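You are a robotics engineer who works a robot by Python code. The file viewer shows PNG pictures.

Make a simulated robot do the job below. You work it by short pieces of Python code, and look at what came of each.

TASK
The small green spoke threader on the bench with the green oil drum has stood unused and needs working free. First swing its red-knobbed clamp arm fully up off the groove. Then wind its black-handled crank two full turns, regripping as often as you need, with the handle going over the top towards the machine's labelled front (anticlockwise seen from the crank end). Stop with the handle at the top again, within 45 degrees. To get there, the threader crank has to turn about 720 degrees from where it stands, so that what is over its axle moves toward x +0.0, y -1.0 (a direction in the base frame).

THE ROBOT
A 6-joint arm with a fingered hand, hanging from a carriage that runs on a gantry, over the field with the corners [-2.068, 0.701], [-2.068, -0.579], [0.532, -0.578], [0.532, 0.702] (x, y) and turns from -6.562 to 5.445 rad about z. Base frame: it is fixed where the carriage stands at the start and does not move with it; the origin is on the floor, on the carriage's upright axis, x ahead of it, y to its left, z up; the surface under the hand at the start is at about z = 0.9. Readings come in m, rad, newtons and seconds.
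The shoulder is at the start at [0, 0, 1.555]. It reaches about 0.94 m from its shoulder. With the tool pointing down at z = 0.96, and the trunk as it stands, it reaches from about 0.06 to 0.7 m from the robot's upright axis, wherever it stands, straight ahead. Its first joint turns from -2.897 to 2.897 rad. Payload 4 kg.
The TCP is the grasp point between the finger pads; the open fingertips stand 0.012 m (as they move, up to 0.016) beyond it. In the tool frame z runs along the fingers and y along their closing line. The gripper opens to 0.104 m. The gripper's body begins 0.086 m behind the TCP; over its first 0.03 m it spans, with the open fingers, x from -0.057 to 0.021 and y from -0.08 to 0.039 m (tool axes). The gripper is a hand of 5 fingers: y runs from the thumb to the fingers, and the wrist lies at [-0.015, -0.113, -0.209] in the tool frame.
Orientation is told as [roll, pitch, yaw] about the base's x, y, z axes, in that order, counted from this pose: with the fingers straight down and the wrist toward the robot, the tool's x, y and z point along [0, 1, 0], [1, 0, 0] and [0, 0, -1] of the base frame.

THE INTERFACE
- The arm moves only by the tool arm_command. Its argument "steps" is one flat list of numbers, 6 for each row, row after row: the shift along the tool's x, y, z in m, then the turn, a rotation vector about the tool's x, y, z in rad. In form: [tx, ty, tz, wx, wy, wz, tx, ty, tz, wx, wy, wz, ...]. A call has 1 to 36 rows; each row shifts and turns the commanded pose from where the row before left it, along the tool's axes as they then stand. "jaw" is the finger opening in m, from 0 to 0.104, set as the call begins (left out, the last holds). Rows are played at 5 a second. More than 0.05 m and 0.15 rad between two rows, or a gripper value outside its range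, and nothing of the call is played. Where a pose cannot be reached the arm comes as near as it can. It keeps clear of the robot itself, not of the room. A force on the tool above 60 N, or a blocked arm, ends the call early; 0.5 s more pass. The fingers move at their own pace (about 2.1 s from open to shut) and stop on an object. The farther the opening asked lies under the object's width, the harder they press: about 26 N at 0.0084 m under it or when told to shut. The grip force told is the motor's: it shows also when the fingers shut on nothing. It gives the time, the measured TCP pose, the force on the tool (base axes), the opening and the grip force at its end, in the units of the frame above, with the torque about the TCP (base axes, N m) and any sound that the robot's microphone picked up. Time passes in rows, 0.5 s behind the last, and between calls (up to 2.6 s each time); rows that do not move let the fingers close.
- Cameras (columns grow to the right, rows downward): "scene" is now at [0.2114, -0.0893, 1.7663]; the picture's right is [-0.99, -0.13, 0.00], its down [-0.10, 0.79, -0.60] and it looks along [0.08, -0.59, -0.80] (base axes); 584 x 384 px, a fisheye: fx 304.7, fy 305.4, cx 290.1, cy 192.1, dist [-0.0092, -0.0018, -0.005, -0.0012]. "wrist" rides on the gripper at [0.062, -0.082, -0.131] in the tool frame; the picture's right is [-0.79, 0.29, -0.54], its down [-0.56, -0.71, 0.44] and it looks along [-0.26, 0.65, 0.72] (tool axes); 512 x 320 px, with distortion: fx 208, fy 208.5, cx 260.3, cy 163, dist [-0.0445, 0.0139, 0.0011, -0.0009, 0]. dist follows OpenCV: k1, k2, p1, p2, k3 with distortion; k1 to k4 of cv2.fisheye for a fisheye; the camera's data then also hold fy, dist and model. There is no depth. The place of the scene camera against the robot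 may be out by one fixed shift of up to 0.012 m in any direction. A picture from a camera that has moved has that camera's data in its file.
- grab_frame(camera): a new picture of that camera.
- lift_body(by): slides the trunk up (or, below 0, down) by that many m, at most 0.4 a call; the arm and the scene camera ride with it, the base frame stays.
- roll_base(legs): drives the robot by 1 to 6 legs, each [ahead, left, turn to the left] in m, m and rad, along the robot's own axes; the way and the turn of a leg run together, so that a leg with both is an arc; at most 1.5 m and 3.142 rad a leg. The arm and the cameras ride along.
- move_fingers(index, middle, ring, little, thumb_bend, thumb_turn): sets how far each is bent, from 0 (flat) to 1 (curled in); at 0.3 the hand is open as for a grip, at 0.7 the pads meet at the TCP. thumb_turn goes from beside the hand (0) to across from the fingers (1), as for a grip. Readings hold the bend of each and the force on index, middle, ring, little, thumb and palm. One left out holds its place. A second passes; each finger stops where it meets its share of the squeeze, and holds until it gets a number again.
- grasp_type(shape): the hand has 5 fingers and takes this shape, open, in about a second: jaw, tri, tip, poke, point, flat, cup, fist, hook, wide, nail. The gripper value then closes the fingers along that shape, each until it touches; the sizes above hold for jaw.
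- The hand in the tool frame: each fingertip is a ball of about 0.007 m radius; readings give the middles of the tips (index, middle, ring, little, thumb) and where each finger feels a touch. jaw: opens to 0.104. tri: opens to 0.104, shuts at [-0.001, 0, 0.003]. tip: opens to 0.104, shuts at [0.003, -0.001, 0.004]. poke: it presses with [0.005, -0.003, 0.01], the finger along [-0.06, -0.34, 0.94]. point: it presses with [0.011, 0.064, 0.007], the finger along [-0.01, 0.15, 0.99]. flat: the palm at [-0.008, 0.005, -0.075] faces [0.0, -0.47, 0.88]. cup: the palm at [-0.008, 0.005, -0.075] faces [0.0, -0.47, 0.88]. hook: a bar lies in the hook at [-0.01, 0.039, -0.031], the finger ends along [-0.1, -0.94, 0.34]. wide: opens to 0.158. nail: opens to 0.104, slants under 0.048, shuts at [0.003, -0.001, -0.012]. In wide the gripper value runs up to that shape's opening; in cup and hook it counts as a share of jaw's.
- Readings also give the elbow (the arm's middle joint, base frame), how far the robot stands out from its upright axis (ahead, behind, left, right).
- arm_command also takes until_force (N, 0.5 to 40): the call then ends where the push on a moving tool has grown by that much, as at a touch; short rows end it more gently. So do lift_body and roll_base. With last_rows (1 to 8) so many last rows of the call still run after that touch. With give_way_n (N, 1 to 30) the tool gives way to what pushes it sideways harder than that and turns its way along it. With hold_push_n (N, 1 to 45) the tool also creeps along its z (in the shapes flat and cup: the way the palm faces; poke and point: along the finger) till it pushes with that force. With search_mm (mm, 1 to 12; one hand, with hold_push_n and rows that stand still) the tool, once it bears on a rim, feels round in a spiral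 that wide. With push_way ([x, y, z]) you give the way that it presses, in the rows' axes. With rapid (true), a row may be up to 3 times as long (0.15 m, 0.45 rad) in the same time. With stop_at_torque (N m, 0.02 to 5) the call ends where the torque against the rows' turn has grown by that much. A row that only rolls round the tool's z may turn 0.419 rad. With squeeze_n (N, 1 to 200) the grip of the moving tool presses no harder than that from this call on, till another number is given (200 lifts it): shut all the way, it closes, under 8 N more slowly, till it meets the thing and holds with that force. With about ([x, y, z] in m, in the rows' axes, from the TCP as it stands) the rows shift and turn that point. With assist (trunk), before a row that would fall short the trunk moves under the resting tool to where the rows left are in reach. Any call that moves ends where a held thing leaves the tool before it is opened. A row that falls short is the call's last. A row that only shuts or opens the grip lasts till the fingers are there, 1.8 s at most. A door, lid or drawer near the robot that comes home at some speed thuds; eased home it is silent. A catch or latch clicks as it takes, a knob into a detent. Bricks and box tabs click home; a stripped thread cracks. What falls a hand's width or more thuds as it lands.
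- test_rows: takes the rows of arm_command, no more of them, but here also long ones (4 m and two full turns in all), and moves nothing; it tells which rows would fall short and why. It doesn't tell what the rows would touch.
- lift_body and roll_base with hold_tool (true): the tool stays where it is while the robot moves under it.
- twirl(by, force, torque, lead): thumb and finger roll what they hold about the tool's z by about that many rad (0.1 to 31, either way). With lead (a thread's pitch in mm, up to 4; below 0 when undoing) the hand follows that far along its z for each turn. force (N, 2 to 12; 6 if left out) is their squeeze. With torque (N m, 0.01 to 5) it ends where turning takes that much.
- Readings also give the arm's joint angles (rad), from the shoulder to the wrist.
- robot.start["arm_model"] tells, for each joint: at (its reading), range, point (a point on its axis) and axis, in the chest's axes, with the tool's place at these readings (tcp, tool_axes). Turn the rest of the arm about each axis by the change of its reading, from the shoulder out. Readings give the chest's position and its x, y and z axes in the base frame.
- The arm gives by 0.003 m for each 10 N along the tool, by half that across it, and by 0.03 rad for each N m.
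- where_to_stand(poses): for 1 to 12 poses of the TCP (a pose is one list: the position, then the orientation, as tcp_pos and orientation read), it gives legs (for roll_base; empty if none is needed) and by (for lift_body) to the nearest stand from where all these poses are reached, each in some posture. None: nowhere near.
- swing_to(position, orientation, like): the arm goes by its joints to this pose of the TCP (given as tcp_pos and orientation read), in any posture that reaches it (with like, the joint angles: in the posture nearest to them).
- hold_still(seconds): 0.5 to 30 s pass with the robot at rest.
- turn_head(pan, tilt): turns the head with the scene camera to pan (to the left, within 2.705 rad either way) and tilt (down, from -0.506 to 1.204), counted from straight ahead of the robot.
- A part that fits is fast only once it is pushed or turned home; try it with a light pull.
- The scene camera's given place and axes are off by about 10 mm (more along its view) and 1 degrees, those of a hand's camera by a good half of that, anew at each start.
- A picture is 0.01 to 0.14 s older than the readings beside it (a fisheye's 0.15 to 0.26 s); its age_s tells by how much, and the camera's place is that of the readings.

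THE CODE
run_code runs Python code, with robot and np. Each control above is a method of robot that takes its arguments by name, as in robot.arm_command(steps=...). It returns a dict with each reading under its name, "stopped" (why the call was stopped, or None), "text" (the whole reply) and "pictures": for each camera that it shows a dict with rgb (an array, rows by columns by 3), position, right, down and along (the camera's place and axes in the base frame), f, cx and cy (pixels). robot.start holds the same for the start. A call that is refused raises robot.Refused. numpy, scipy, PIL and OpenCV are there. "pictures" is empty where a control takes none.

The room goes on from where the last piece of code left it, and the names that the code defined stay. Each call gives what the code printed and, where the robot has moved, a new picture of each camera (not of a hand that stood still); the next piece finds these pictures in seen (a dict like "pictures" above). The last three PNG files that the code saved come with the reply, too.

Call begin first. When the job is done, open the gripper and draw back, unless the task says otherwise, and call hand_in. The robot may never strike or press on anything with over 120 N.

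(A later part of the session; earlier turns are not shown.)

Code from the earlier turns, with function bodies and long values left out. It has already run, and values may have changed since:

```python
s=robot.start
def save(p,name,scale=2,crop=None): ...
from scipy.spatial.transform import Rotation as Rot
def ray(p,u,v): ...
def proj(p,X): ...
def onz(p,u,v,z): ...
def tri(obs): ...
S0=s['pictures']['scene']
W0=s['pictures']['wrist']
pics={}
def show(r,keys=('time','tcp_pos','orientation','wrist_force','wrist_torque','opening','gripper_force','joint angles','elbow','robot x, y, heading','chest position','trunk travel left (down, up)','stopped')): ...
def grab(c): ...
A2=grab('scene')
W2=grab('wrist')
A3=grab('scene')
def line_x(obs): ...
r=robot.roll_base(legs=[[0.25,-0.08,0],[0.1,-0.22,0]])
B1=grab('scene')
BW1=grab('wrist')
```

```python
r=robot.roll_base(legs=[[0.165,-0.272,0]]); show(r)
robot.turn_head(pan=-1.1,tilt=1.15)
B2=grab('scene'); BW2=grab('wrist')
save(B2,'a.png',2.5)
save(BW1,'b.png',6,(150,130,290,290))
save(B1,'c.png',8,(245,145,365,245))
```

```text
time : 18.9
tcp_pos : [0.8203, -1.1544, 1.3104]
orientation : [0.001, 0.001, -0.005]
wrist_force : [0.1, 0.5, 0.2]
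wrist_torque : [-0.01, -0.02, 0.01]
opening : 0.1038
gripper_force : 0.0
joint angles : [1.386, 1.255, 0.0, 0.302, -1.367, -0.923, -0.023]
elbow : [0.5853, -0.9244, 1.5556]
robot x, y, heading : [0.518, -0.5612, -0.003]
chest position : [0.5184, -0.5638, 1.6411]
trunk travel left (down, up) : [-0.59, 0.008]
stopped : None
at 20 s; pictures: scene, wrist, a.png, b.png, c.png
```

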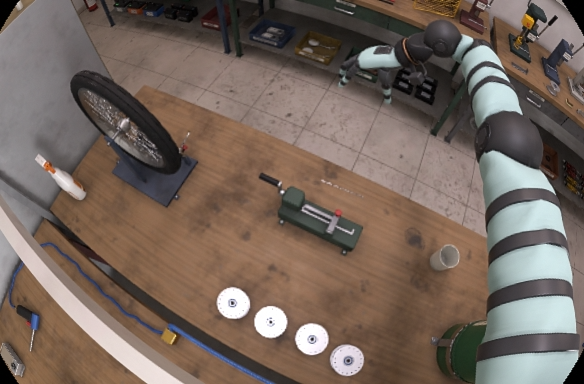

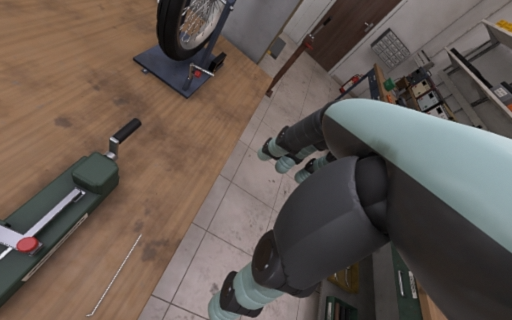

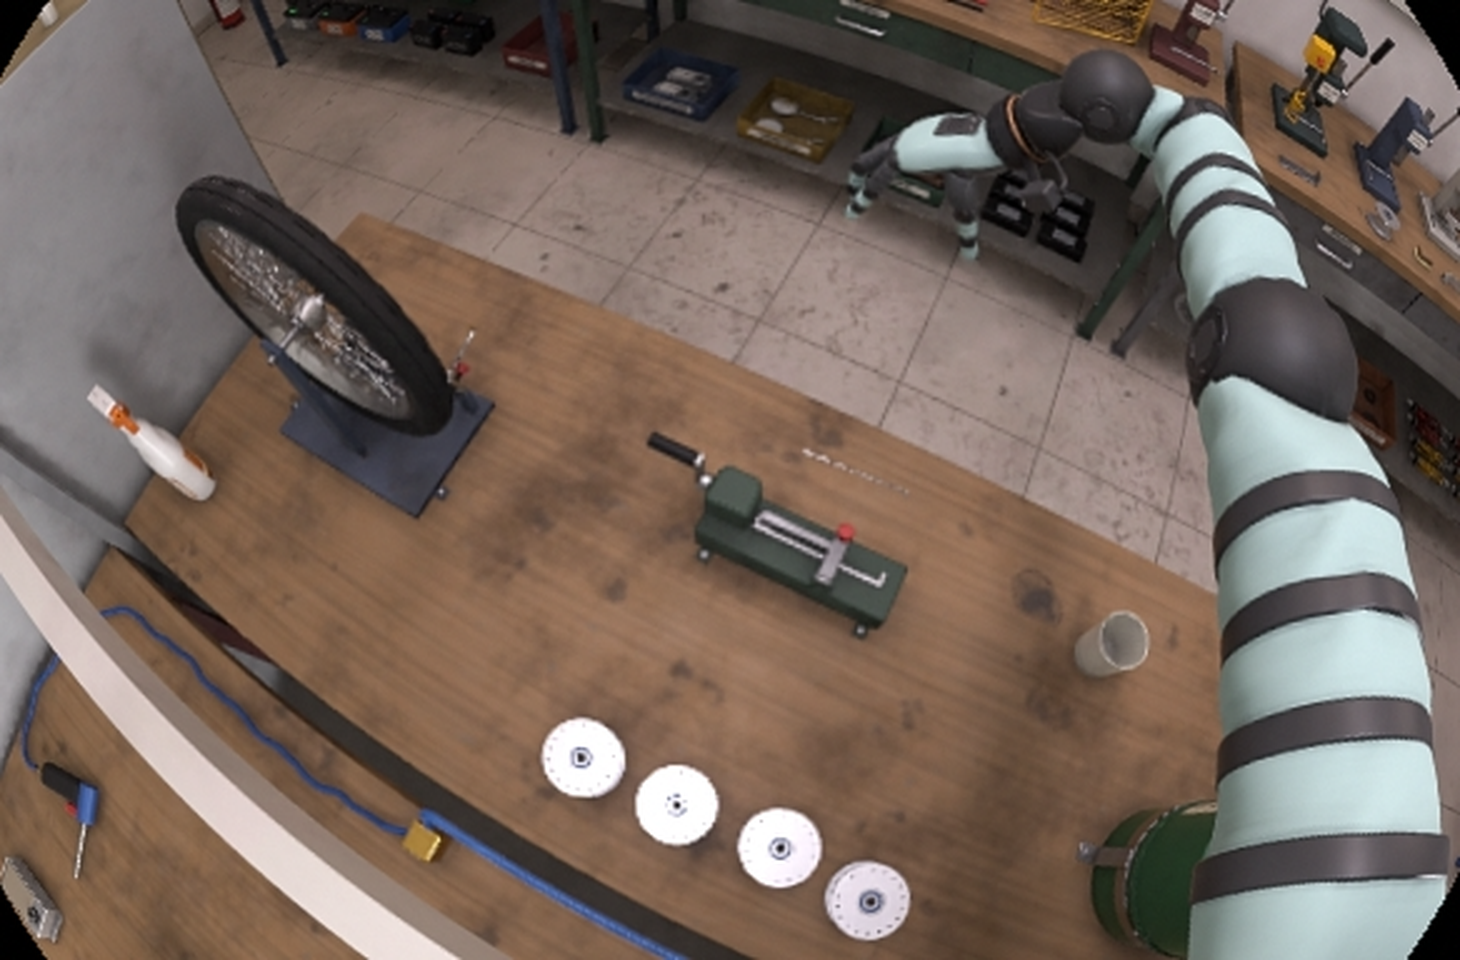

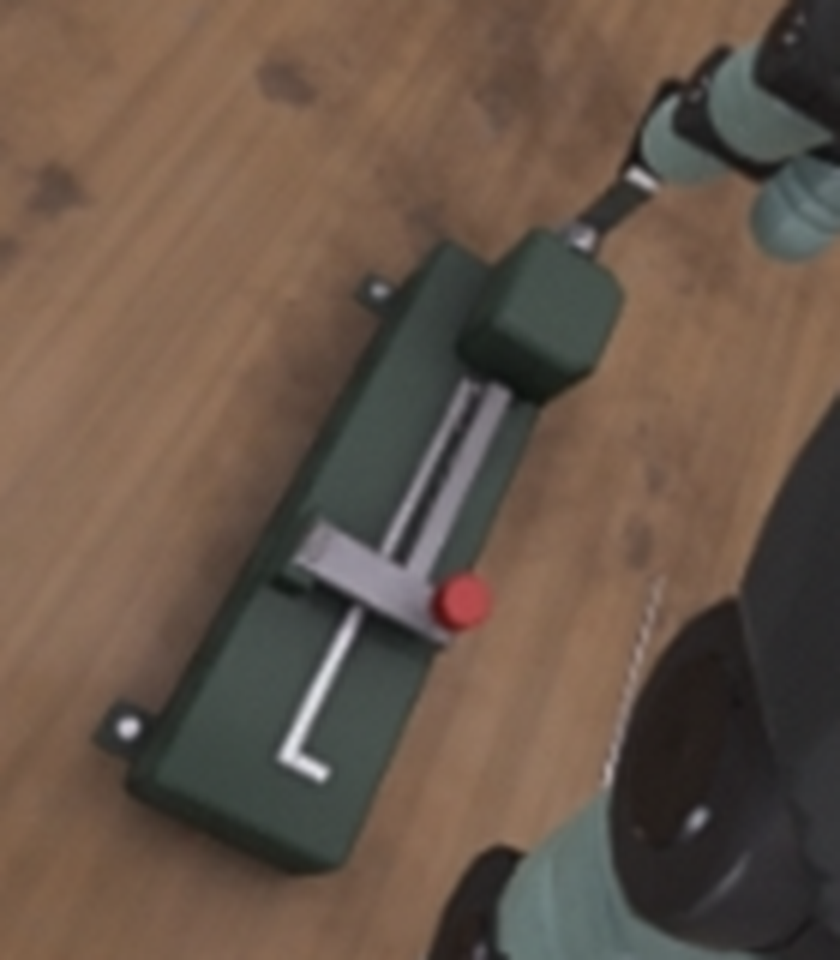

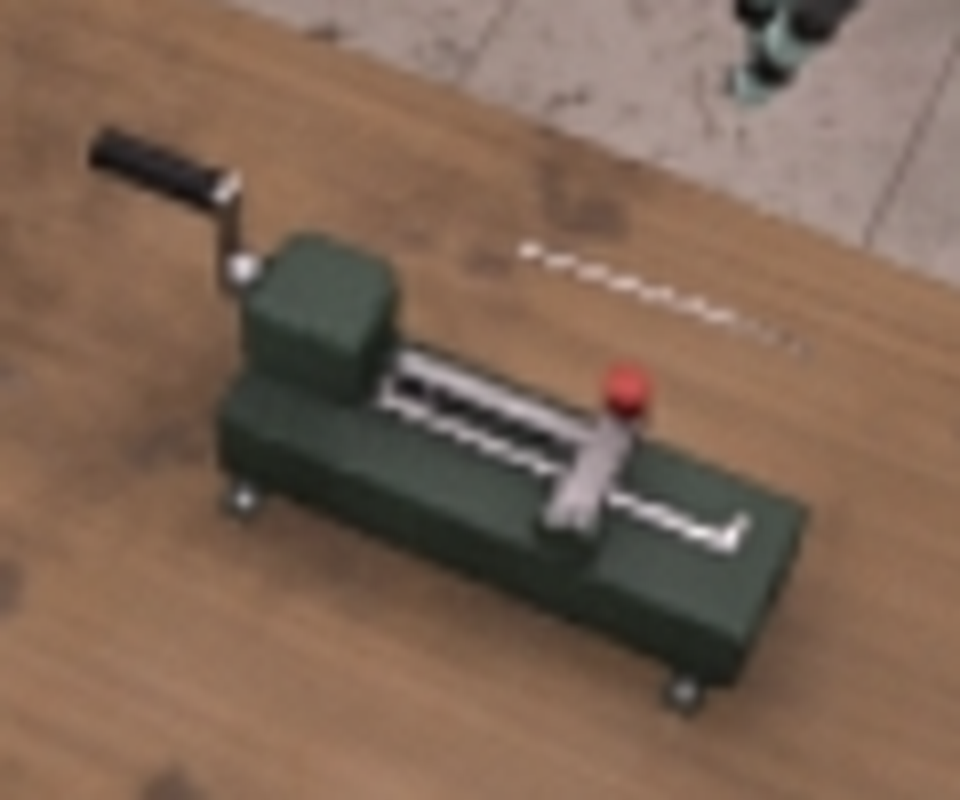

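```python
R0=np.array([[0,1,0],[1,0,0],[0,0,-1.]]).T
def o2R(o): return Rot.from_euler('xyz',o).as_matrix()@R0
def R2o(R): return Rot.from_matrix(R@R0.T).as_euler('xyz')
AM=s['arm_model']
at=np.array(AM['at']);PT=np.array(AM['point']);AX=np.array(AM['axis']);RG=np.array(AM['range'])
print(np.array(AM['tool_axes']))
def fk(q,chest,caxes=np.eye(3),pts=False):
    R=np.eye(3);t=np.zeros(3);P=[]
    for i in range(7):
        P.append(R@PT[i]+t)
        if i==2: continue
        Ri=Rot.from_rotvec(AX[i]/np.linalg.norm(AX[i])*(q[i]-at[i])).as_matrix()
        t=R@(PT[i]-Ri@PT[i])+t; R=R@Ri
    C=np.array(caxes).T
    p=C@(R@np.array(AM['tcp'])+t)+chest; Rt=C@R@np.array(AM['tool_axes']).T
    if pts: return p,Rt,np.array([C@x+chest for x in P])
    return p,Rt
from scipy.optimize import least_squares
IDX=[0,1,3,4,5,6]
def ik(p,R,q0,chest,caxes=np.eye(3)):
    def f(x):
        q=np.zeros(7);q[IDX]=x
        pp,RR=fk(q,chest,caxes)
        return np.r_[pp-p,0.3*Rot.from_matrix(RR@R.T).as_rotvec()]
    x0=np.clip(np.array(q0)[IDX],RG[IDX,0]+1e-4,RG[IDX,1]-1e-4)
    o=least_squares(f,x0,bounds=(RG[IDX,0],RG[IDX,1]))
    q=np.zeros(7);q[IDX]=o.x
    return q,np.linalg.norm(o.fun)
print(fk(r['joint angles'],np.array(r['chest position']),r['chest axes'],True), r['chest axes'])
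def cr(c,sc,u,v): return (c[0]+(u+.5)/sc-.5,c[1]+(v+.5)/sc-.5)
print('knob',tri([(BW1,*cr((150,130),6,462,600)),(BW2,27,244)]))
print('knob',tri([(BW1,*cr((150,130),6,462,600)),(BW2,27,244),(B1,*cr((245,145),8,627,385)),(B2,845/2.5,531/2.5)]))
print('handle root',tri([(BW1,*cr((150,130),6,643,180)),(BW2,113,140)]))
print('hub',tri([(BW1,*cr((150,130),6,582,238)),(BW2,112,156)]))
save(BW2,'a.png',6,(0,100,180,320))
```

```text
[[ 0.0001  1.     -0.0002]
 [ 1.     -0.0001 -0.0002]
 [-0.0002 -0.0002 -1.    ]]
(array([ 0.8213, -1.1551,  1.3096]), array([[ 0.0032,  1.    , -0.0006],
       [ 1.    , -0.0032, -0.0004],
       [-0.0004, -0.0006, -1.    ]]), array([[ 0.5184, -0.5638,  1.7439],
       [ 0.5184, -0.5638,  1.6411],
       [ 0.5379, -0.6693,  1.6061],
       [ 0.5852, -0.9266,  1.56  ],
       [ 0.6297, -1.168 ,  1.5192],
       [ 0.7079, -1.1696,  1.5189],
       [ 0.75  , -1.1698,  1.463 ]])) [[1.0, -0.0026, 0.0], [0.0026, 1.0, 0.0], [0.0, 0.0, 1.0]]
knob (array([ 0.7471, -0.9686,  0.9962]), [0.0014, 0.0014])
knob (array([ 0.7569, -0.9693,  0.9944]), [0.0097, 0.0088, 0.0108, 0.0073])
handle root (array([ 0.932 , -0.9548,  1.0416]), [0.0012, 0.0012])
hub (array([ 0.929 , -0.9567,  0.9862]), [0.0007, 0.0007])
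at 20 s; pictures: a.png
```

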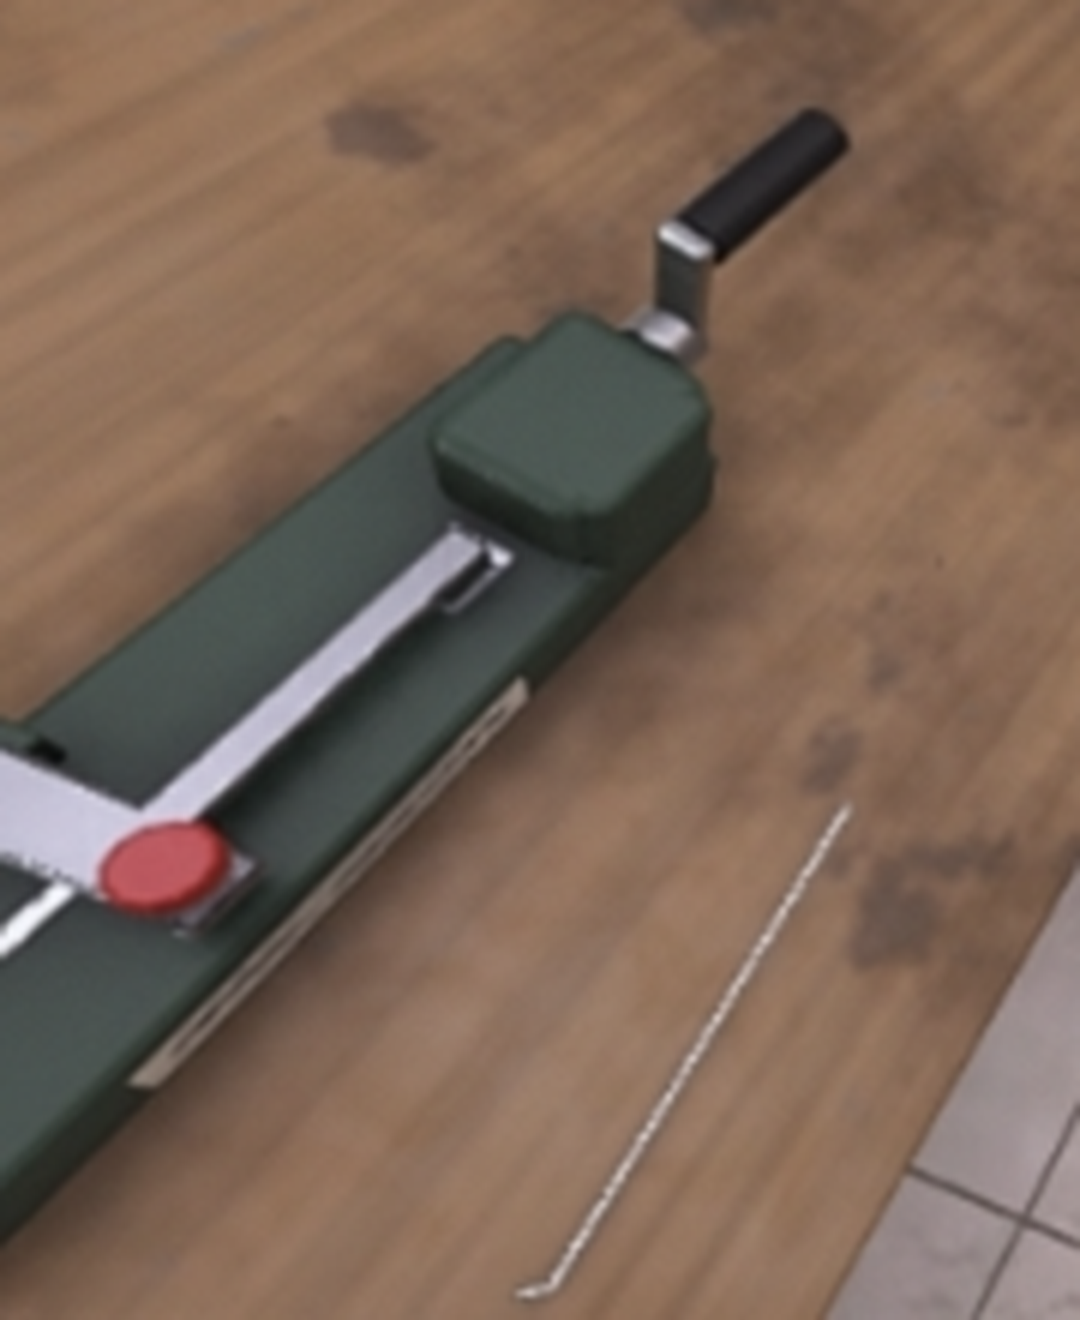

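```python
last=r
def state():
    global last
    last=robot.hold_still(seconds=0.5); return last
def pose(r=None):
    r=r or last
    return np.array(r['tcp_pos']),o2R(r['orientation'])
def rows_for(poses,p0,R0_):
    rows=[];p,R=p0,R0_
    for pn,Rn in poses:
        rows.append(np.r_[R.T@(pn-p),Rot.from_matrix(R.T@Rn).as_rotvec()]);p,R=pn,Rn
    return np.array(rows)
def interp(p0,Ra,p1,Rb,ds=0.025,da=0.1):
    w=Rot.from_matrix(Ra.T@Rb).as_rotvec()
    n=int(max(1,np.ceil(np.linalg.norm(p1-p0)/ds),np.ceil(np.linalg.norm(w)/da)))
    return [(p0+(p1-p0)*k/n,Ra@Rot.from_rotvec(w*k/n).as_matrix()) for k in range(1,n+1)]
def check(poses,r=None,verbose=True):
    r=r or last
    q=np.array(r['joint angles']);ch=np.array(r['chest position']);ca=r['chest axes'];worst=0;Q=[]
    for p,R in poses:
        q,e=ik(p,R,q,ch,ca);worst=max(worst,e);Q.append(q)
    if verbose: print('err',round(worst,4),'q',Q[-1],'elbow',fk(Q[-1],ch,ca,True)[2][3],'wrist',fk(Q[-1],ch,ca,True)[2][4])
    return worst,np.array(Q)
def goto(p,o,ds=0.025,da=0.1,**kw):
    global last
    p0,Ra=pose(); Rb=o2R(o) if np.ndim(o)==1 else o
    P=interp(p0,Ra,np.array(p,float),Rb,ds,da)
    e,Q=check(P,verbose=False)
    assert e<0.003,('unreachable',e,Q[-1])
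    rows=rows_for(P,p0,Ra)
    for i in range(0,len(rows),36):
        last=robot.arm_command(steps=[float(x) for x in rows[i:i+36].ravel()],**kw)
        if last['stopped']: print('STOPPED',last['stopped']);break
    return last
def brief(r=None):
    r=r or last
    print('t',r['time'],'p',r['tcp_pos'],'o',r['orientation'],'F',r['wrist_force'],'T',r['wrist_torque'],'open',r['opening'],'grip',r['gripper_force'],'ff',r['finger forces'],'stop',r['stopped'])
    for l in r['text'].split('\n'):
        if any(w in l.lower() for w in ('sound','heard','short','touch','click','thud')): print('   ',l)
state()
p0,Ra=pose()
for p,o in [((0.72,-1.03,1.12),(0,0,0)),((0.747,-0.969,0.99),(0,0,0)),((0.747,-0.969,0.99),(0.5,0,0)),((0.747,-0.89,1.04),(-0.7,0,0)),((0.9,-1.03,1.14),(0,0,0))]:
    print(p,o);check(interp(p0,Ra,np.array(p),o2R(o)))
```

```text
(0.72, -1.03, 1.12) (0, 0, 0)
err 0.0316 q [ 1.5271  0.6095  0.      0.9299 -1.4661 -0.9243 -0.0622] elbow [ 0.5288 -0.8099  1.3544] wrist [ 0.5388 -1.0544  1.3092]
(0.747, -0.969, 0.99) (0, 0, 0)
err 0.0103 q [ 1.467   0.3684  0.      0.9524 -1.1662 -0.8615 -0.3873] elbow [ 0.5359 -0.7337  1.3039] wrist [ 0.559  -0.9616  1.2068]
(0.747, -0.969, 0.99) (0.5, 0, 0)
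err 0.0405 q [ 1.4777  0.8125  0.      0.0349 -1.1002 -0.8075 -0.4444] elbow [ 0.5457 -0.8617  1.4098] wrist [ 0.5601 -1.0206  1.219 ]
(0.747, -0.89, 1.04) (-0.7, 0, 0)
err 0.0329 q [ 1.2063 -0.3168  0.      1.8075 -0.4746 -0.5865 -0.9965] elbow [ 0.4898 -0.488   1.2722] wrist [ 0.5755 -0.7145  1.2152]
(0.9, -1.03, 1.14) (0, 0, 0)
err 0.0 q [ 1.1942  0.7061  0.      0.8914 -1.2303 -0.9344  0.0419] elbow [ 0.6182 -0.8178  1.3794] wrist [ 0.7084 -1.0476  1.3485]
at 21 s; pictures: scene, wrist
```

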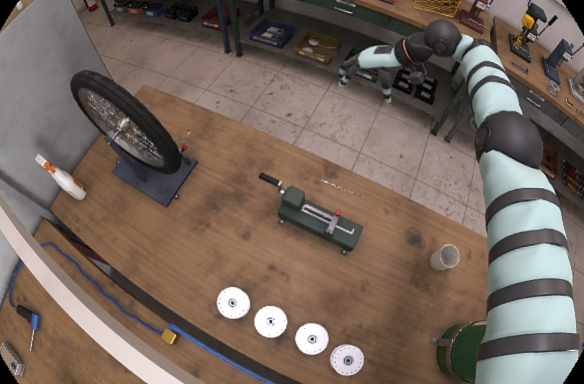

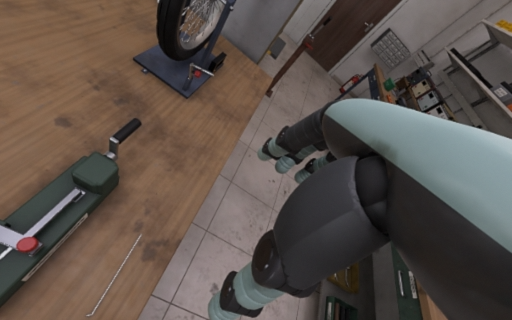

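```python
def beam_clear(q,ch,ca=np.eye(3)):
    p,R,P=fk(q,ch,ca,True)
    pts=[P[1]+(P[3]-P[1])*t for t in np.linspace(0,1,12)]+[P[3]+(P[4]-P[3])*t for t in np.linspace(0,1,8)]+[P[5],P[6]]
    pts=np.array(pts)
    dy=np.maximum(0,np.maximum(-0.48-pts[:,1],pts[:,1]+0.41));dz=np.maximum(0,np.maximum(1.35-pts[:,2],pts[:,2]-1.425))
    return np.hypot(dy,dz).min()
def check(poses,r=None,verbose=True,ch=None,q=None):
    r=r or last
    q=np.array(r['joint angles']) if q is None else q
    ch=np.array(r['chest position']) if ch is None else np.array(ch);ca=r['chest axes'];worst=0;Q=[];cl=9
    for p,R in poses:
        q,e=ik(p,R,q,ch,ca);worst=max(worst,e);Q.append(q);cl=min(cl,beam_clear(q,ch,ca))
    Q=np.array(Q);mg=np.minimum(Q[:,IDX]-RG[IDX,0],RG[IDX,1]-Q[:,IDX]).min(0)
    if verbose: print('err',round(worst,4),'beam',round(cl,3),'q',Q[-1].round(2),'margin',mg.round(2))
    if cl<0.11: worst=max(worst,1)
    return worst,Q
def view_pose(X,o,dist,uv=(170,150)):
    Rw=o2R(s['orientation']); oo,d=ray(W0,*uv); dt=Rw.T@d; ct=Rw.T@(oo-np.array(s['tcp_pos']))
    R=o2R(o); return np.array(X)-R@(ct+dt*dist)
Xc=(0.86,-0.955,1.0)
p0,Ra=pose()
cands=[]
for X,o,d in [((0.80,-0.955,0.99),(0,0,-0.5),0.27),((0.96,-0.955,1.02),(0,0,-0.5),0.27),((0.96,-0.955,1.02),(0,0,-1.57),0.27),((0.78,-0.955,0.99),(0,0,-1.57),0.27),((0.96,-0.955,1.02),(0,0,-2.1),0.27)]:
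    p=view_pose(X,o,d);print(p,o);check(interp(p0,Ra,p,o2R(o)));p0,Ra=p,o2R(o)
```

```text
[ 0.7072 -1.0085  1.0902] (0, 0, -0.5)
err 0.0237 beam 0.156 q [ 1.55  0.27  0.    1.49 -1.29 -1.    0.29] margin [1.31 1.02 0.47 0.   1.01 2.59]
[ 0.8672 -1.0085  1.1202] (0, 0, -0.5)
err 0.0 beam 0.157 q [ 1.16  0.37  0.    1.42 -0.9  -1.08  0.28] margin [1.37 1.42 1.07 0.22 0.93 2.69]
[ 0.8685 -0.8993  1.1202] (0, 0, -1.57)
err 0.0154 beam 0.116 q [ 0.4   0.27  0.    1.56  1.47 -0.99 -0.39] margin [1.75 1.31 0.86 0.   0.8  2.49]
[ 0.6885 -0.8993  1.0902] (0, 0, -1.57)
err 0.0146 beam 0.079 q [ 0.68 -0.13  0.    1.97  1.25 -1.06 -0.43] margin [2.18 1.02 0.6  0.   0.95 2.48]
[ 0.9092 -0.8607  1.1202] (0, 0, -2.1)
err 0.0632 beam 0.111 q [ 0.69  0.45  0.    1.32 -1.45 -2.01  2.79] margin [1.72 1.2  0.55 0.   0.   0.21]
at 21 s; pictures: none, as the robot has not moved
```

```python
import time
def Rc(roll,lean,yaw=-np.pi/2):
    return Rot.from_rotvec([roll,0,0]).as_matrix()@Rot.from_rotvec([0,lean,0]).as_matrix()@Rot.from_rotvec([0,0,yaw]).as_matrix()@R0
C=np.array([0.985,-0.955,0.978]);rad=0.055
circ=[C+rad*np.array([0,-np.sin(a),np.cos(a)]) for a in np.arange(0,6.28,np.pi/3)]
t=time.time()
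for ch in [(0.53,-0.575,1.62),(0.53,-0.575,1.53)]:
  for yaw in (-np.pi/2,):
    for roll in (-0.5,-0.25,0,0.25,0.5):
        for lean in (-0.3,0,0.2,0.4):
            R=Rc(roll,lean,yaw)
            e,Q=check([(p,R) for p in circ],verbose=False,ch=ch,q=np.array([0.6,0.4,0,1.0,1.0,-0.9,-0.3]))
            mg=np.minimum(Q[:,IDX]-RG[IDX,0],RG[IDX,1]-Q[:,IDX]).min(0)
            print(ch,roll,lean,round(e,3),mg.round(2),Q[0].round(2))
print(time.time()-t)
```

```text
(0.53, -0.575, 1.62) -0.5 -0.3 0.032 [2.41 1.46 0.2  0.45 1.79 2.01] [ 0.31  0.31  0.    0.96  0.92 -0.22  0.54]
(0.53, -0.575, 1.62) -0.5 0 0.059 [2.48 1.46 0.14 0.3  1.76 2.21] [ 0.24  0.63  0.    0.39  1.15 -0.24  0.55]
(0.53, -0.575, 1.62) -0.5 0.2 0.084 [2.51 1.4  0.11 0.23 1.68 2.35] [ 0.23  0.77  0.    0.16  1.21 -0.29  0.51]
(0.53, -0.575, 1.62) -0.5 0.4 0.114 [2.53 1.37 0.09 0.15 1.61 2.48] [ 0.22  0.8   0.    0.14  1.29 -0.36  0.37]
(0.53, -0.575, 1.62) -0.25 -0.3 0.056 [2.34 1.44 0.   0.58 1.46 1.95] [ 0.4   0.29  0.    1.15  0.81 -0.54  0.48]
(0.53, -0.575, 1.62) -0.25 0 0.032 [2.41 1.45 0.13 0.35 1.43 2.24] [ 0.32  0.53  0.    0.79  1.08 -0.58  0.29]
(0.53, -0.575, 1.62) -0.25 0.2 0.059 [2.44 1.31 0.08 0.36 1.51 2.39] [ 0.29  0.85  0.    0.12  1.08 -0.48  0.45]
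(0.53, -0.575, 1.62) -0.25 0.4 0.09 [2.47 1.29 0.05 0.28 1.45 2.53] [ 0.28  0.88  0.    0.1   1.17 -0.52  0.3 ]
(0.53, -0.575, 1.62) 0 -0.3 0.0 [2.24 1.42 0.59 0.75 1.16 2.2 ] [ 0.51  0.32  0.    1.22  0.67 -0.84  0.5 ]
(0.53, -0.575, 1.62) 0 0 0.017 [2.32 1.39 0.14 0.44 1.15 2.31] [ 0.41  0.56  0.    0.87  1.   -0.86  0.2 ]
(0.53, -0.575, 1.62) 0 0.2 0.045 [2.36 1.28 0.09 0.42 1.24 2.43] [ 0.38  0.81  0.    0.37  1.02 -0.76  0.24]
(0.53, -0.575, 1.62) 0 0.4 0.077 [2.39 1.22 0.02 0.43 1.29 2.58] [ 0.36  0.95  0.    0.06  1.03 -0.7   0.24]
(0.53, -0.575, 1.62) 0.25 -0.3 0.0 [2.12 1.46 0.5  1.02 0.91 2.13] [ 0.63  0.38  0.    1.19  0.4  -1.1   0.67]
(0.53, -0.575, 1.62) 0.25 0 0.022 [2.21 1.34 0.15 0.61 0.9  2.31] [ 0.52  0.62  0.    0.82  0.83 -1.1   0.23]
(0.53, -0.575, 1.62) 0.25 0.2 0.048 [2.27 1.23 0.1  0.58 1.01 2.46] [ 0.49  0.88  0.    0.3   0.83 -0.97  0.25]
(0.53, -0.575, 1.62) 0.25 0.4 0.078 [2.31 1.16 0.01 0.6  1.11 2.62] [ 0.45  1.    0.    0.05  0.86 -0.89  0.2 ]
(0.53, -0.575, 1.62) 0.5 -0.3 0.06 [2.01 1.24 0.   1.28 0.76 1.89] [ 0.8   0.49  0.    1.05 -0.18 -1.25  1.11]
(0.53, -0.575, 1.62) 0.5 0 0.041 [2.11 1.2  0.   1.04 0.72 2.19] [ 0.65  0.71  0.    0.69  0.43 -1.29  0.49]
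(0.53, -0.575, 1.62) 0.5 0.2 0.064 [2.17 1.17 0.09 0.99 0.91 2.42] [ 0.61  0.99  0.    0.13  0.48 -1.09  0.42]
(0.53, -0.575, 1.62) 0.5 0.4 0.09 [2.23 1.14 0.02 0.81 0.93 2.62] [ 0.55  1.02  0.    0.06  0.66 -1.08  0.21]
(0.53, -0.575, 1.53) -0.5 -0.3 1 [2.44 1.37 0.8  0.34 1.59 2.38] [ 0.3   0.25  0.    1.36  1.03 -0.41  0.24]
(0.53, -0.575, 1.53) -0.5 0 1 [2.52 1.42 0.16 0.08 1.59 2.33] [ 0.23  0.48  0.    1.04  1.32 -0.41  0.06]
(0.53, -0.575, 1.53) -0.5 0.2 1 [2.54 1.28 0.   0.04 1.62 2.46] [ 0.21  0.7   0.    0.6   1.42 -0.38  0.1 ]
(0.53, -0.575, 1.53) -0.5 0.4 0.069 [2.55 1.25 0.08 0.   1.58 2.6 ] [ 0.2   0.91  0.    0.13  1.43 -0.38  0.22]
(0.53, -0.575, 1.53) -0.25 -0.3 1 [2.36 1.39 1.03 0.38 1.27 2.46] [ 0.37  0.29  0.    1.45  1.01 -0.73  0.18]
(0.53, -0.575, 1.53) -0.25 0 1 [2.45 1.57 0.63 0.09 1.31 2.62] [ 0.3   0.52  0.    1.14  1.33 -0.7  -0.11]
(0.53, -0.575, 1.53) -0.25 0.2 0.014 [2.48 1.29 0.1  0.   1.36 2.53] [ 0.28  0.7   0.    0.78  1.43 -0.65 -0.14]
(0.53, -0.575, 1.53) -0.25 0.4 0.049 [2.5  1.16 0.01 0.12 1.41 2.67] [ 0.26  1.01  0.    0.06  1.33 -0.57  0.14]
(0.53, -0.575, 1.53) 0 -0.3 1 [2.26 1.42 1.09 0.42 0.97 2.44] [ 0.47  0.37  0.    1.46  1.   -1.03  0.14]
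(0.53, -0.575, 1.53) 0 0 0.0 [2.36 1.53 0.72 0.06 1.04 2.71] [ 0.39  0.6   0.    1.11  1.37 -0.97 -0.23]
(0.53, -0.575, 1.53) 0 0.2 0.006 [2.39 1.22 0.07 0.   1.11 2.58] [ 0.36  0.77  0.    0.77  1.42 -0.89 -0.27]
(0.53, -0.575, 1.53) 0 0.4 0.04 [2.42 1.08 0.   0.23 1.21 2.73] [ 0.34  1.08  0.    0.03  1.21 -0.77  0.05]
(0.53, -0.575, 1.53) 0.25 -0.3 0.0 [2.14 1.46 1.03 0.53 0.7  2.29] [ 0.57  0.45  0.    1.39  0.9  -1.31  0.2 ]
(0.53, -0.575, 1.53) 0.25 0 0.0 [2.25 1.43 0.62 0.06 0.79 2.67] [ 0.49  0.71  0.    0.97  1.36 -1.22 -0.3 ]
(0.53, -0.575, 1.53) 0.25 0.2 0.011 [2.29 1.17 0.07 0.06 0.88 2.6 ] [ 0.45  0.88  0.    0.61  1.34 -1.13 -0.3 ]
(0.53, -0.575, 1.53) 0.25 0.4 0.044 [2.33 1.04 0.   0.37 1.01 2.77] [ 0.43  1.13  0.    0.03  1.09 -0.98 -0.03]
(0.53, -0.575, 1.53) 0.5 -0.3 0.012 [1.97 1.54 0.81 0.78 0.46 1.39] [ 0.69  0.5   0.    1.33  0.45 -1.55  0.59]
(0.53, -0.575, 1.53) 0.5 0 0.062 [2.12 1.07 0.   0.3  0.57 2.27] [ 0.59  0.82  0.    0.78  1.17 -1.44 -0.19]
(0.53, -0.575, 1.53) 0.5 0.2 0.027 [2.19 1.06 0.05 0.27 0.66 2.55] [ 0.55  1.    0.    0.39  1.05 -1.32 -0.12]
(0.53, -0.575, 1.53) 0.5 0.4 0.057 [2.25 1.01 0.   0.55 0.82 2.76] [ 0.53  1.15  0.    0.03  0.91 -1.19 -0.03]
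17.44166088104248
at 21 s; pictures: none, as the robot has not moved
```

```python
V={}
def snap(n):
    V[n]=dict(w=grab('wrist'),s=grab('scene'),p=np.array(last['tcp_pos']),R=o2R(last['orientation']),r=last); return V[n]
goto((0.87,-1.03,1.25),(0,0,-0.4)); goto((0.87,-1.01,1.13),(0,0,-0.5)); show(last)
snap(1); save(V[1]['w'],'a.png',3)
```

```text
Traceback (most recent call last):
  File "code11", line 5, in <module>
    goto((0.87,-1.03,1.25),(0,0,-0.4)); goto((0.87,-1.01,1.13),(0,0,-0.5)); show(last)
    ~~~~^^^^^^^^^^^^^^^^^^^^^^^^^^^^^^
  File "code8", line 30, in goto
    assert e<0.003,('unreachable',e,Q[-1])
           ^^^^^^^
AssertionError: ('unreachable', np.float64(0.02906558136751762), array([ 1.2071,  0.6357,  0.    ,  1.4041, -1.4661, -1.1195,  0.7759]))
at 21 s; pictures: none, as the robot has not moved
```

```python
def planj(p,o,q0=None,verbose=True,ds=0.025,da=0.1):
    Rb=o2R(o) if np.ndim(o)==1 else o
    qa=np.array(last['joint angles']);ch=np.array(last['chest position']);ca=last['chest axes']
    best=None
    for seed in ([q0] if q0 is not None else [qa,[0.8,0.4,0,1.2,0,-0.9,0]]):
        qb,e=ik(np.array(p,float),Rb,np.array(seed,float),ch,ca)
        if best is None or e<best[1]-1e-4: best=(qb,e)
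    qb,e=best
    assert e<1e-3,('unreachable',e,qb)
    for n in range(1,200):
        Qs=[qa+(qb-qa)*k/n for k in range(n+1)]
        P=[fk(q,ch,ca) for q in Qs]
        rows=rows_for(P[1:],*P[0])
        if np.linalg.norm(rows[:,:3],axis=1).max()<ds and np.linalg.norm(rows[:,3:],axis=1).max()<da: break
    cl=min(beam_clear(q,ch,ca) for q in Qs)
    pp=np.array([x[0] for x in P])
    if verbose: print('n',n,'qb',qb.round(2),'beam',round(cl,3),'lo',pp.min(0),'hi',pp.max(0))
    assert cl>0.11
    return P[1:]
def run(P,**kw):
    global last
    rows=rows_for(P,*pose())
    for i in range(0,len(rows),36):
        last=robot.arm_command(steps=[float(x) for x in rows[i:i+36].ravel()],**kw)
        if last['stopped']: print('STOPPED',last['stopped']);break
    return last
P=planj((0.87,-1.01,1.135),(0,0,-0.5))
print(np.array([x[0] for x in P]))
run(P); show(last)
snap(1); save(V[1]['w'],'a.png',3)
```

```text
n 12 qb [ 1.16  0.39  0.    1.43 -0.96 -1.1   0.35] beam 0.171 lo [ 0.8216 -1.1555  1.135 ] hi [ 0.872  -1.01    1.3096]
[[ 0.83   -1.1538  1.2879]
 [ 0.8379 -1.1499  1.2671]
 [ 0.8452 -1.1438  1.2474]
 [ 0.8518 -1.1357  1.2289]
 [ 0.8576 -1.1257  1.2116]
 [ 0.8625 -1.1138  1.1958]
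 [ 0.8665 -1.1001  1.1814]
 [ 0.8694 -1.0848  1.1686]
 [ 0.8713 -1.068   1.1575]
 [ 0.872  -1.0498  1.1482]
 [ 0.8716 -1.0305  1.1406]
 [ 0.87   -1.01    1.135 ]]
time : 23.4
tcp_pos : [0.8695, -1.0099, 1.1339]
orientation : [-0.001, 0.003, -0.494]
wrist_force : [-0.2, -0.7, -0.1]
wrist_torque : [0.02, 0.01, -0.01]
opening : 0.1038
gripper_force : 0.0
joint angles : [1.161, 0.394, 0.0, 1.426, -0.962, -1.101, 0.342]
elbow : [0.5879, -0.7294, 1.3094]
robot x, y, heading : [0.5183, -0.5616, -0.003]
chest position : [0.5187, -0.5643, 1.6411]
trunk travel left (down, up) : [-0.59, 0.008]
stopped : None
at 23 s; pictures: scene, wrist, a.png
```

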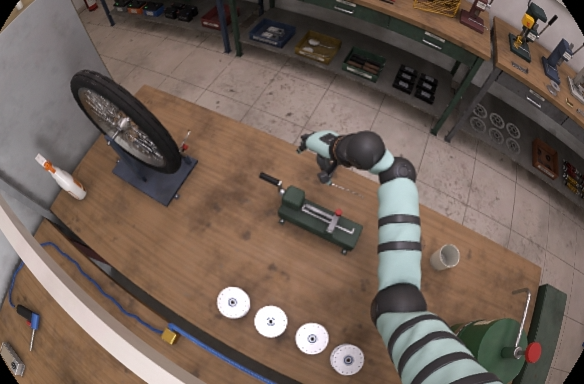

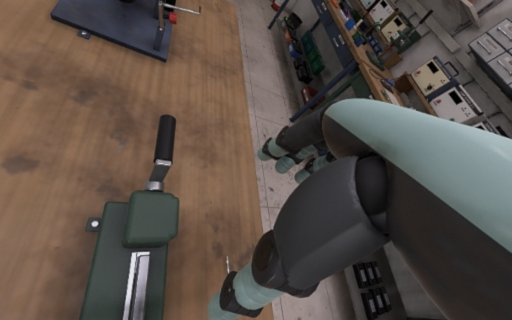

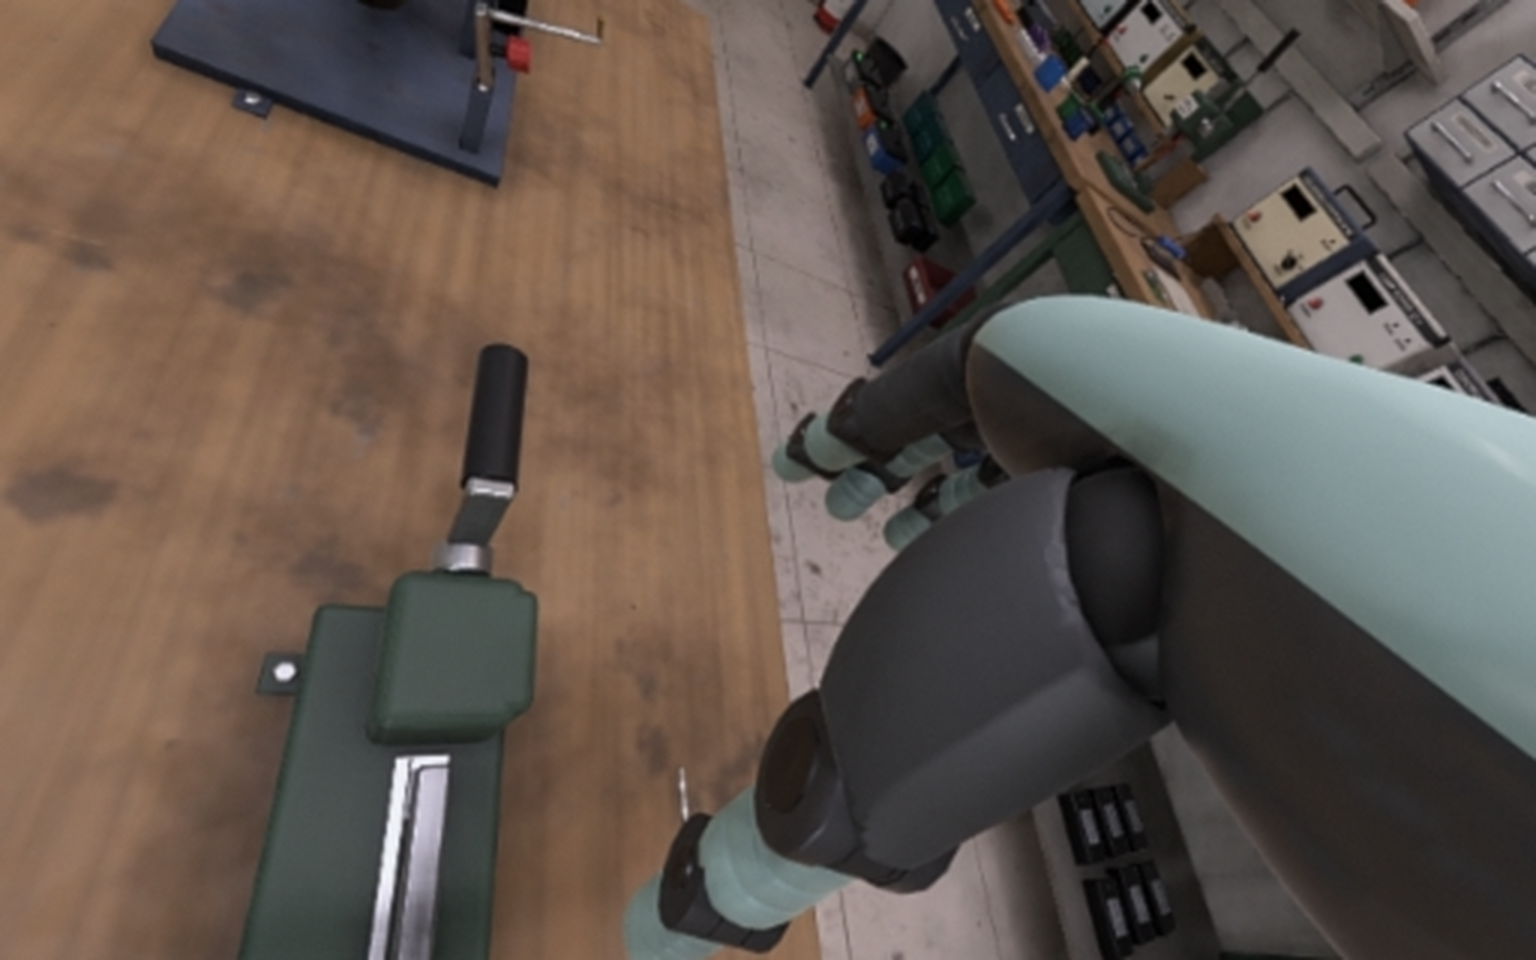

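```python
P=planj((0.95,-0.90,1.11),(0,0,-1.45))
print(np.array([x[0] for x in P]))
run(P); show(last)
snap(2); save(V[2]['w'],'a.png',3)
```

```text
n 16 qb [ 0.34  0.42  0.    1.31  1.32 -0.98 -0.26] beam 0.124 lo [ 0.87   -1.0232  1.11  ] hi [ 0.9808 -0.9     1.1454]
[[ 0.891  -1.0157  1.1379]
 [ 0.9098 -1.0194  1.1409]
 [ 0.9264 -1.0219  1.1432]
 [ 0.9408 -1.0232  1.1447]
 [ 0.9529 -1.023   1.1454]
 [ 0.9629 -1.0213  1.1453]
 [ 0.9706 -1.0179  1.1444]
 [ 0.9761 -1.0128  1.1427]
 [ 0.9795 -1.0059  1.1403]
 [ 0.9808 -0.997   1.1372]
 [ 0.9802 -0.9861  1.1335]
 [ 0.9776 -0.9732  1.1294]
 [ 0.9732 -0.9581  1.1248]
 [ 0.967  -0.9409  1.12  ]
 [ 0.9593 -0.9215  1.115 ]
 [ 0.95   -0.9     1.11  ]]
time : 27.1
tcp_pos : [0.9495, -0.8997, 1.1099]
orientation : [0.008, -0.002, -1.453]
wrist_force : [-0.4, -0.6, -0.5]
wrist_torque : [0.02, -0.01, 0.01]
opening : 0.1038
gripper_force : 0.1
joint angles : [0.342, 0.414, 0.0, 1.321, 1.311, -0.981, -0.25]
elbow : [0.6911, -0.6276, 1.311]
robot x, y, heading : [0.5183, -0.5616, -0.005]
chest position : [0.5187, -0.5642, 1.6411]
trunk travel left (down, up) : [-0.59, 0.008]
stopped : None
at 27 s; pictures: scene, wrist, a.png
```

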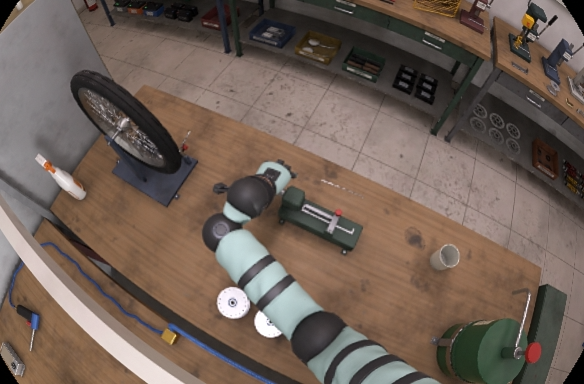

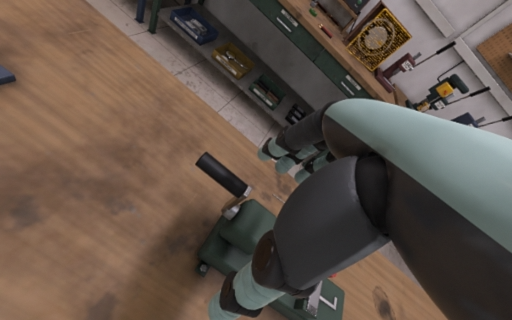

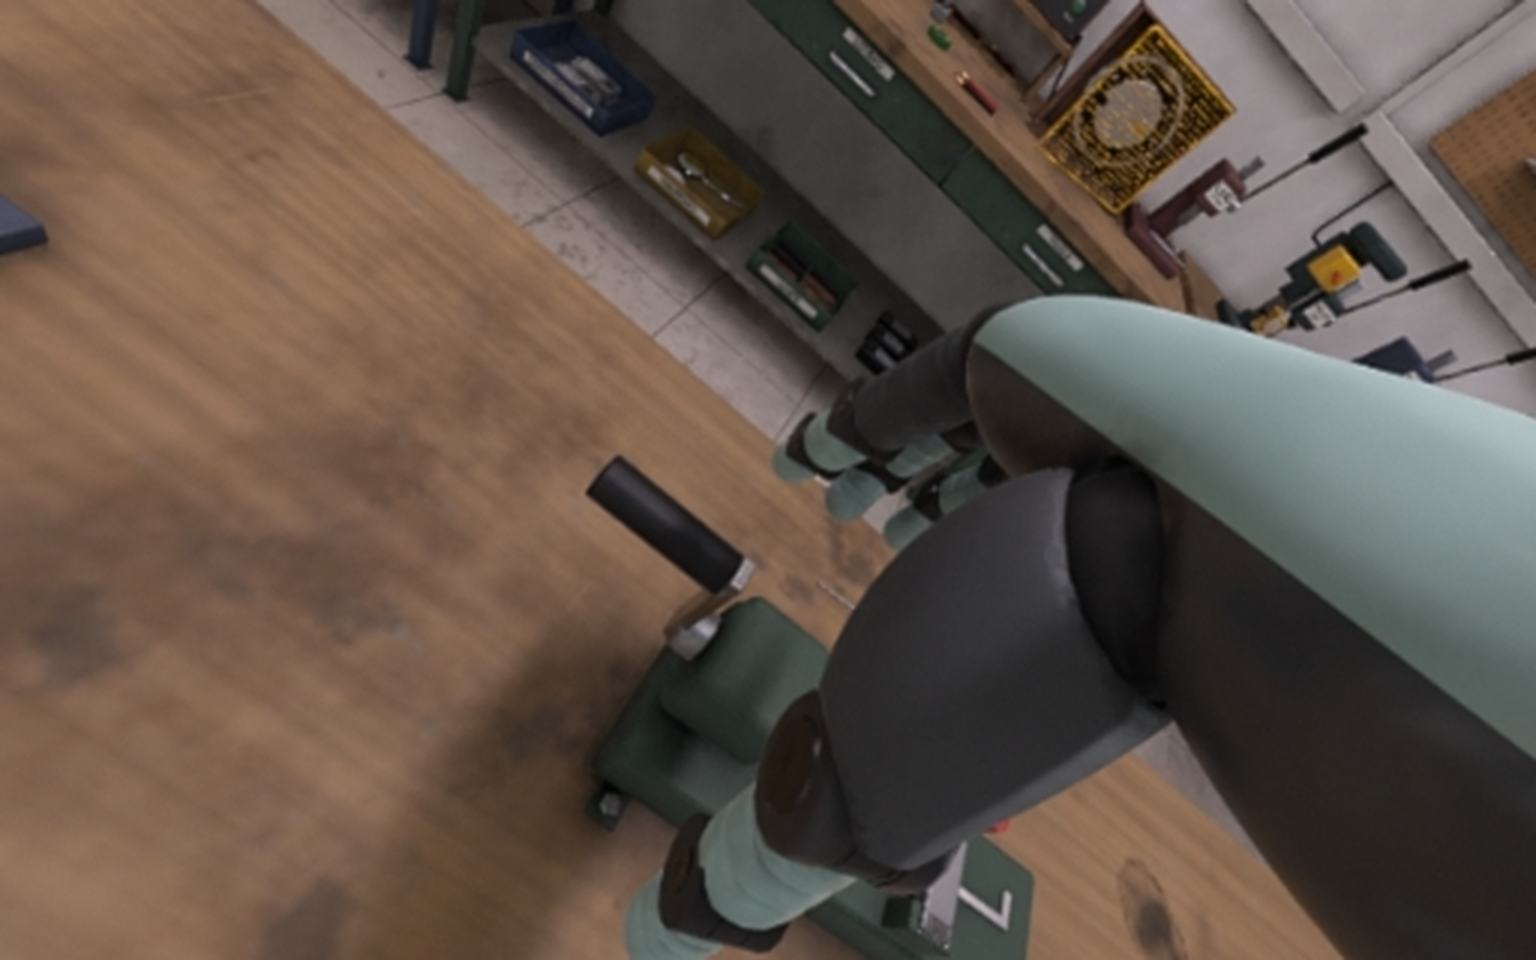

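```python
save(V[1]['w'],'a.png',10,(110,100,210,200))
save(V[2]['w'],'b.png',10,(180,140,280,240))
for sh in ('tri','tip'):
    r=robot.grasp_type(shape=sh); print(sh,r['bend'],r['fingertips'],r['opening'])
    for j in (0.05,0.015):
        last=robot.arm_command(steps=[0]*6*5,jaw=j); print('  ',j,last['bend'],last['fingertips'],last['opening'])
    V[sh]=last['pictures']['wrist']
save(np.hstack([V['tri']['rgb'],V['tip']['rgb']]),'c.png',1.6)
```

```text
tri [0.3, 0.3, 0.92, 0.92, 0.3, 0.98] [[0.0114, 0.0575, 0.0025], [-0.0101, 0.0594, 0.0034], [-0.0262, -0.0079, -0.0507], [-0.0418, -0.0105, -0.0562], [0.0004, -0.0587, 0.0014]] 0.1039
   0.05 [0.51, 0.51, 0.95, 0.96, 0.5, 1.0] [[0.0078, 0.0325, 0.0043], [-0.0094, 0.0317, 0.0035], [-0.0247, -0.0065, -0.0548], [-0.042, -0.0104, -0.0619], [-0.0001, -0.0331, 0.0033]] 0.05
   0.015 [0.65, 0.65, 0.95, 0.96, 0.65, 1.0] [[0.0062, 0.0141, 0.0036], [-0.0096, 0.0144, 0.0046], [-0.0247, -0.0065, -0.0548], [-0.042, -0.0104, -0.0619], [-0.0002, -0.0152, 0.0031]] 0.014
Traceback (most recent call last):
  File "code14", line 8, in <module>
    V[sh]=last['pictures']['wrist']
          ~~~~~~~~~~~~~~~~^^^^^^^^^
KeyError: 'wrist'
at 33 s; pictures: scene, wrist, a.png, b.png
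```

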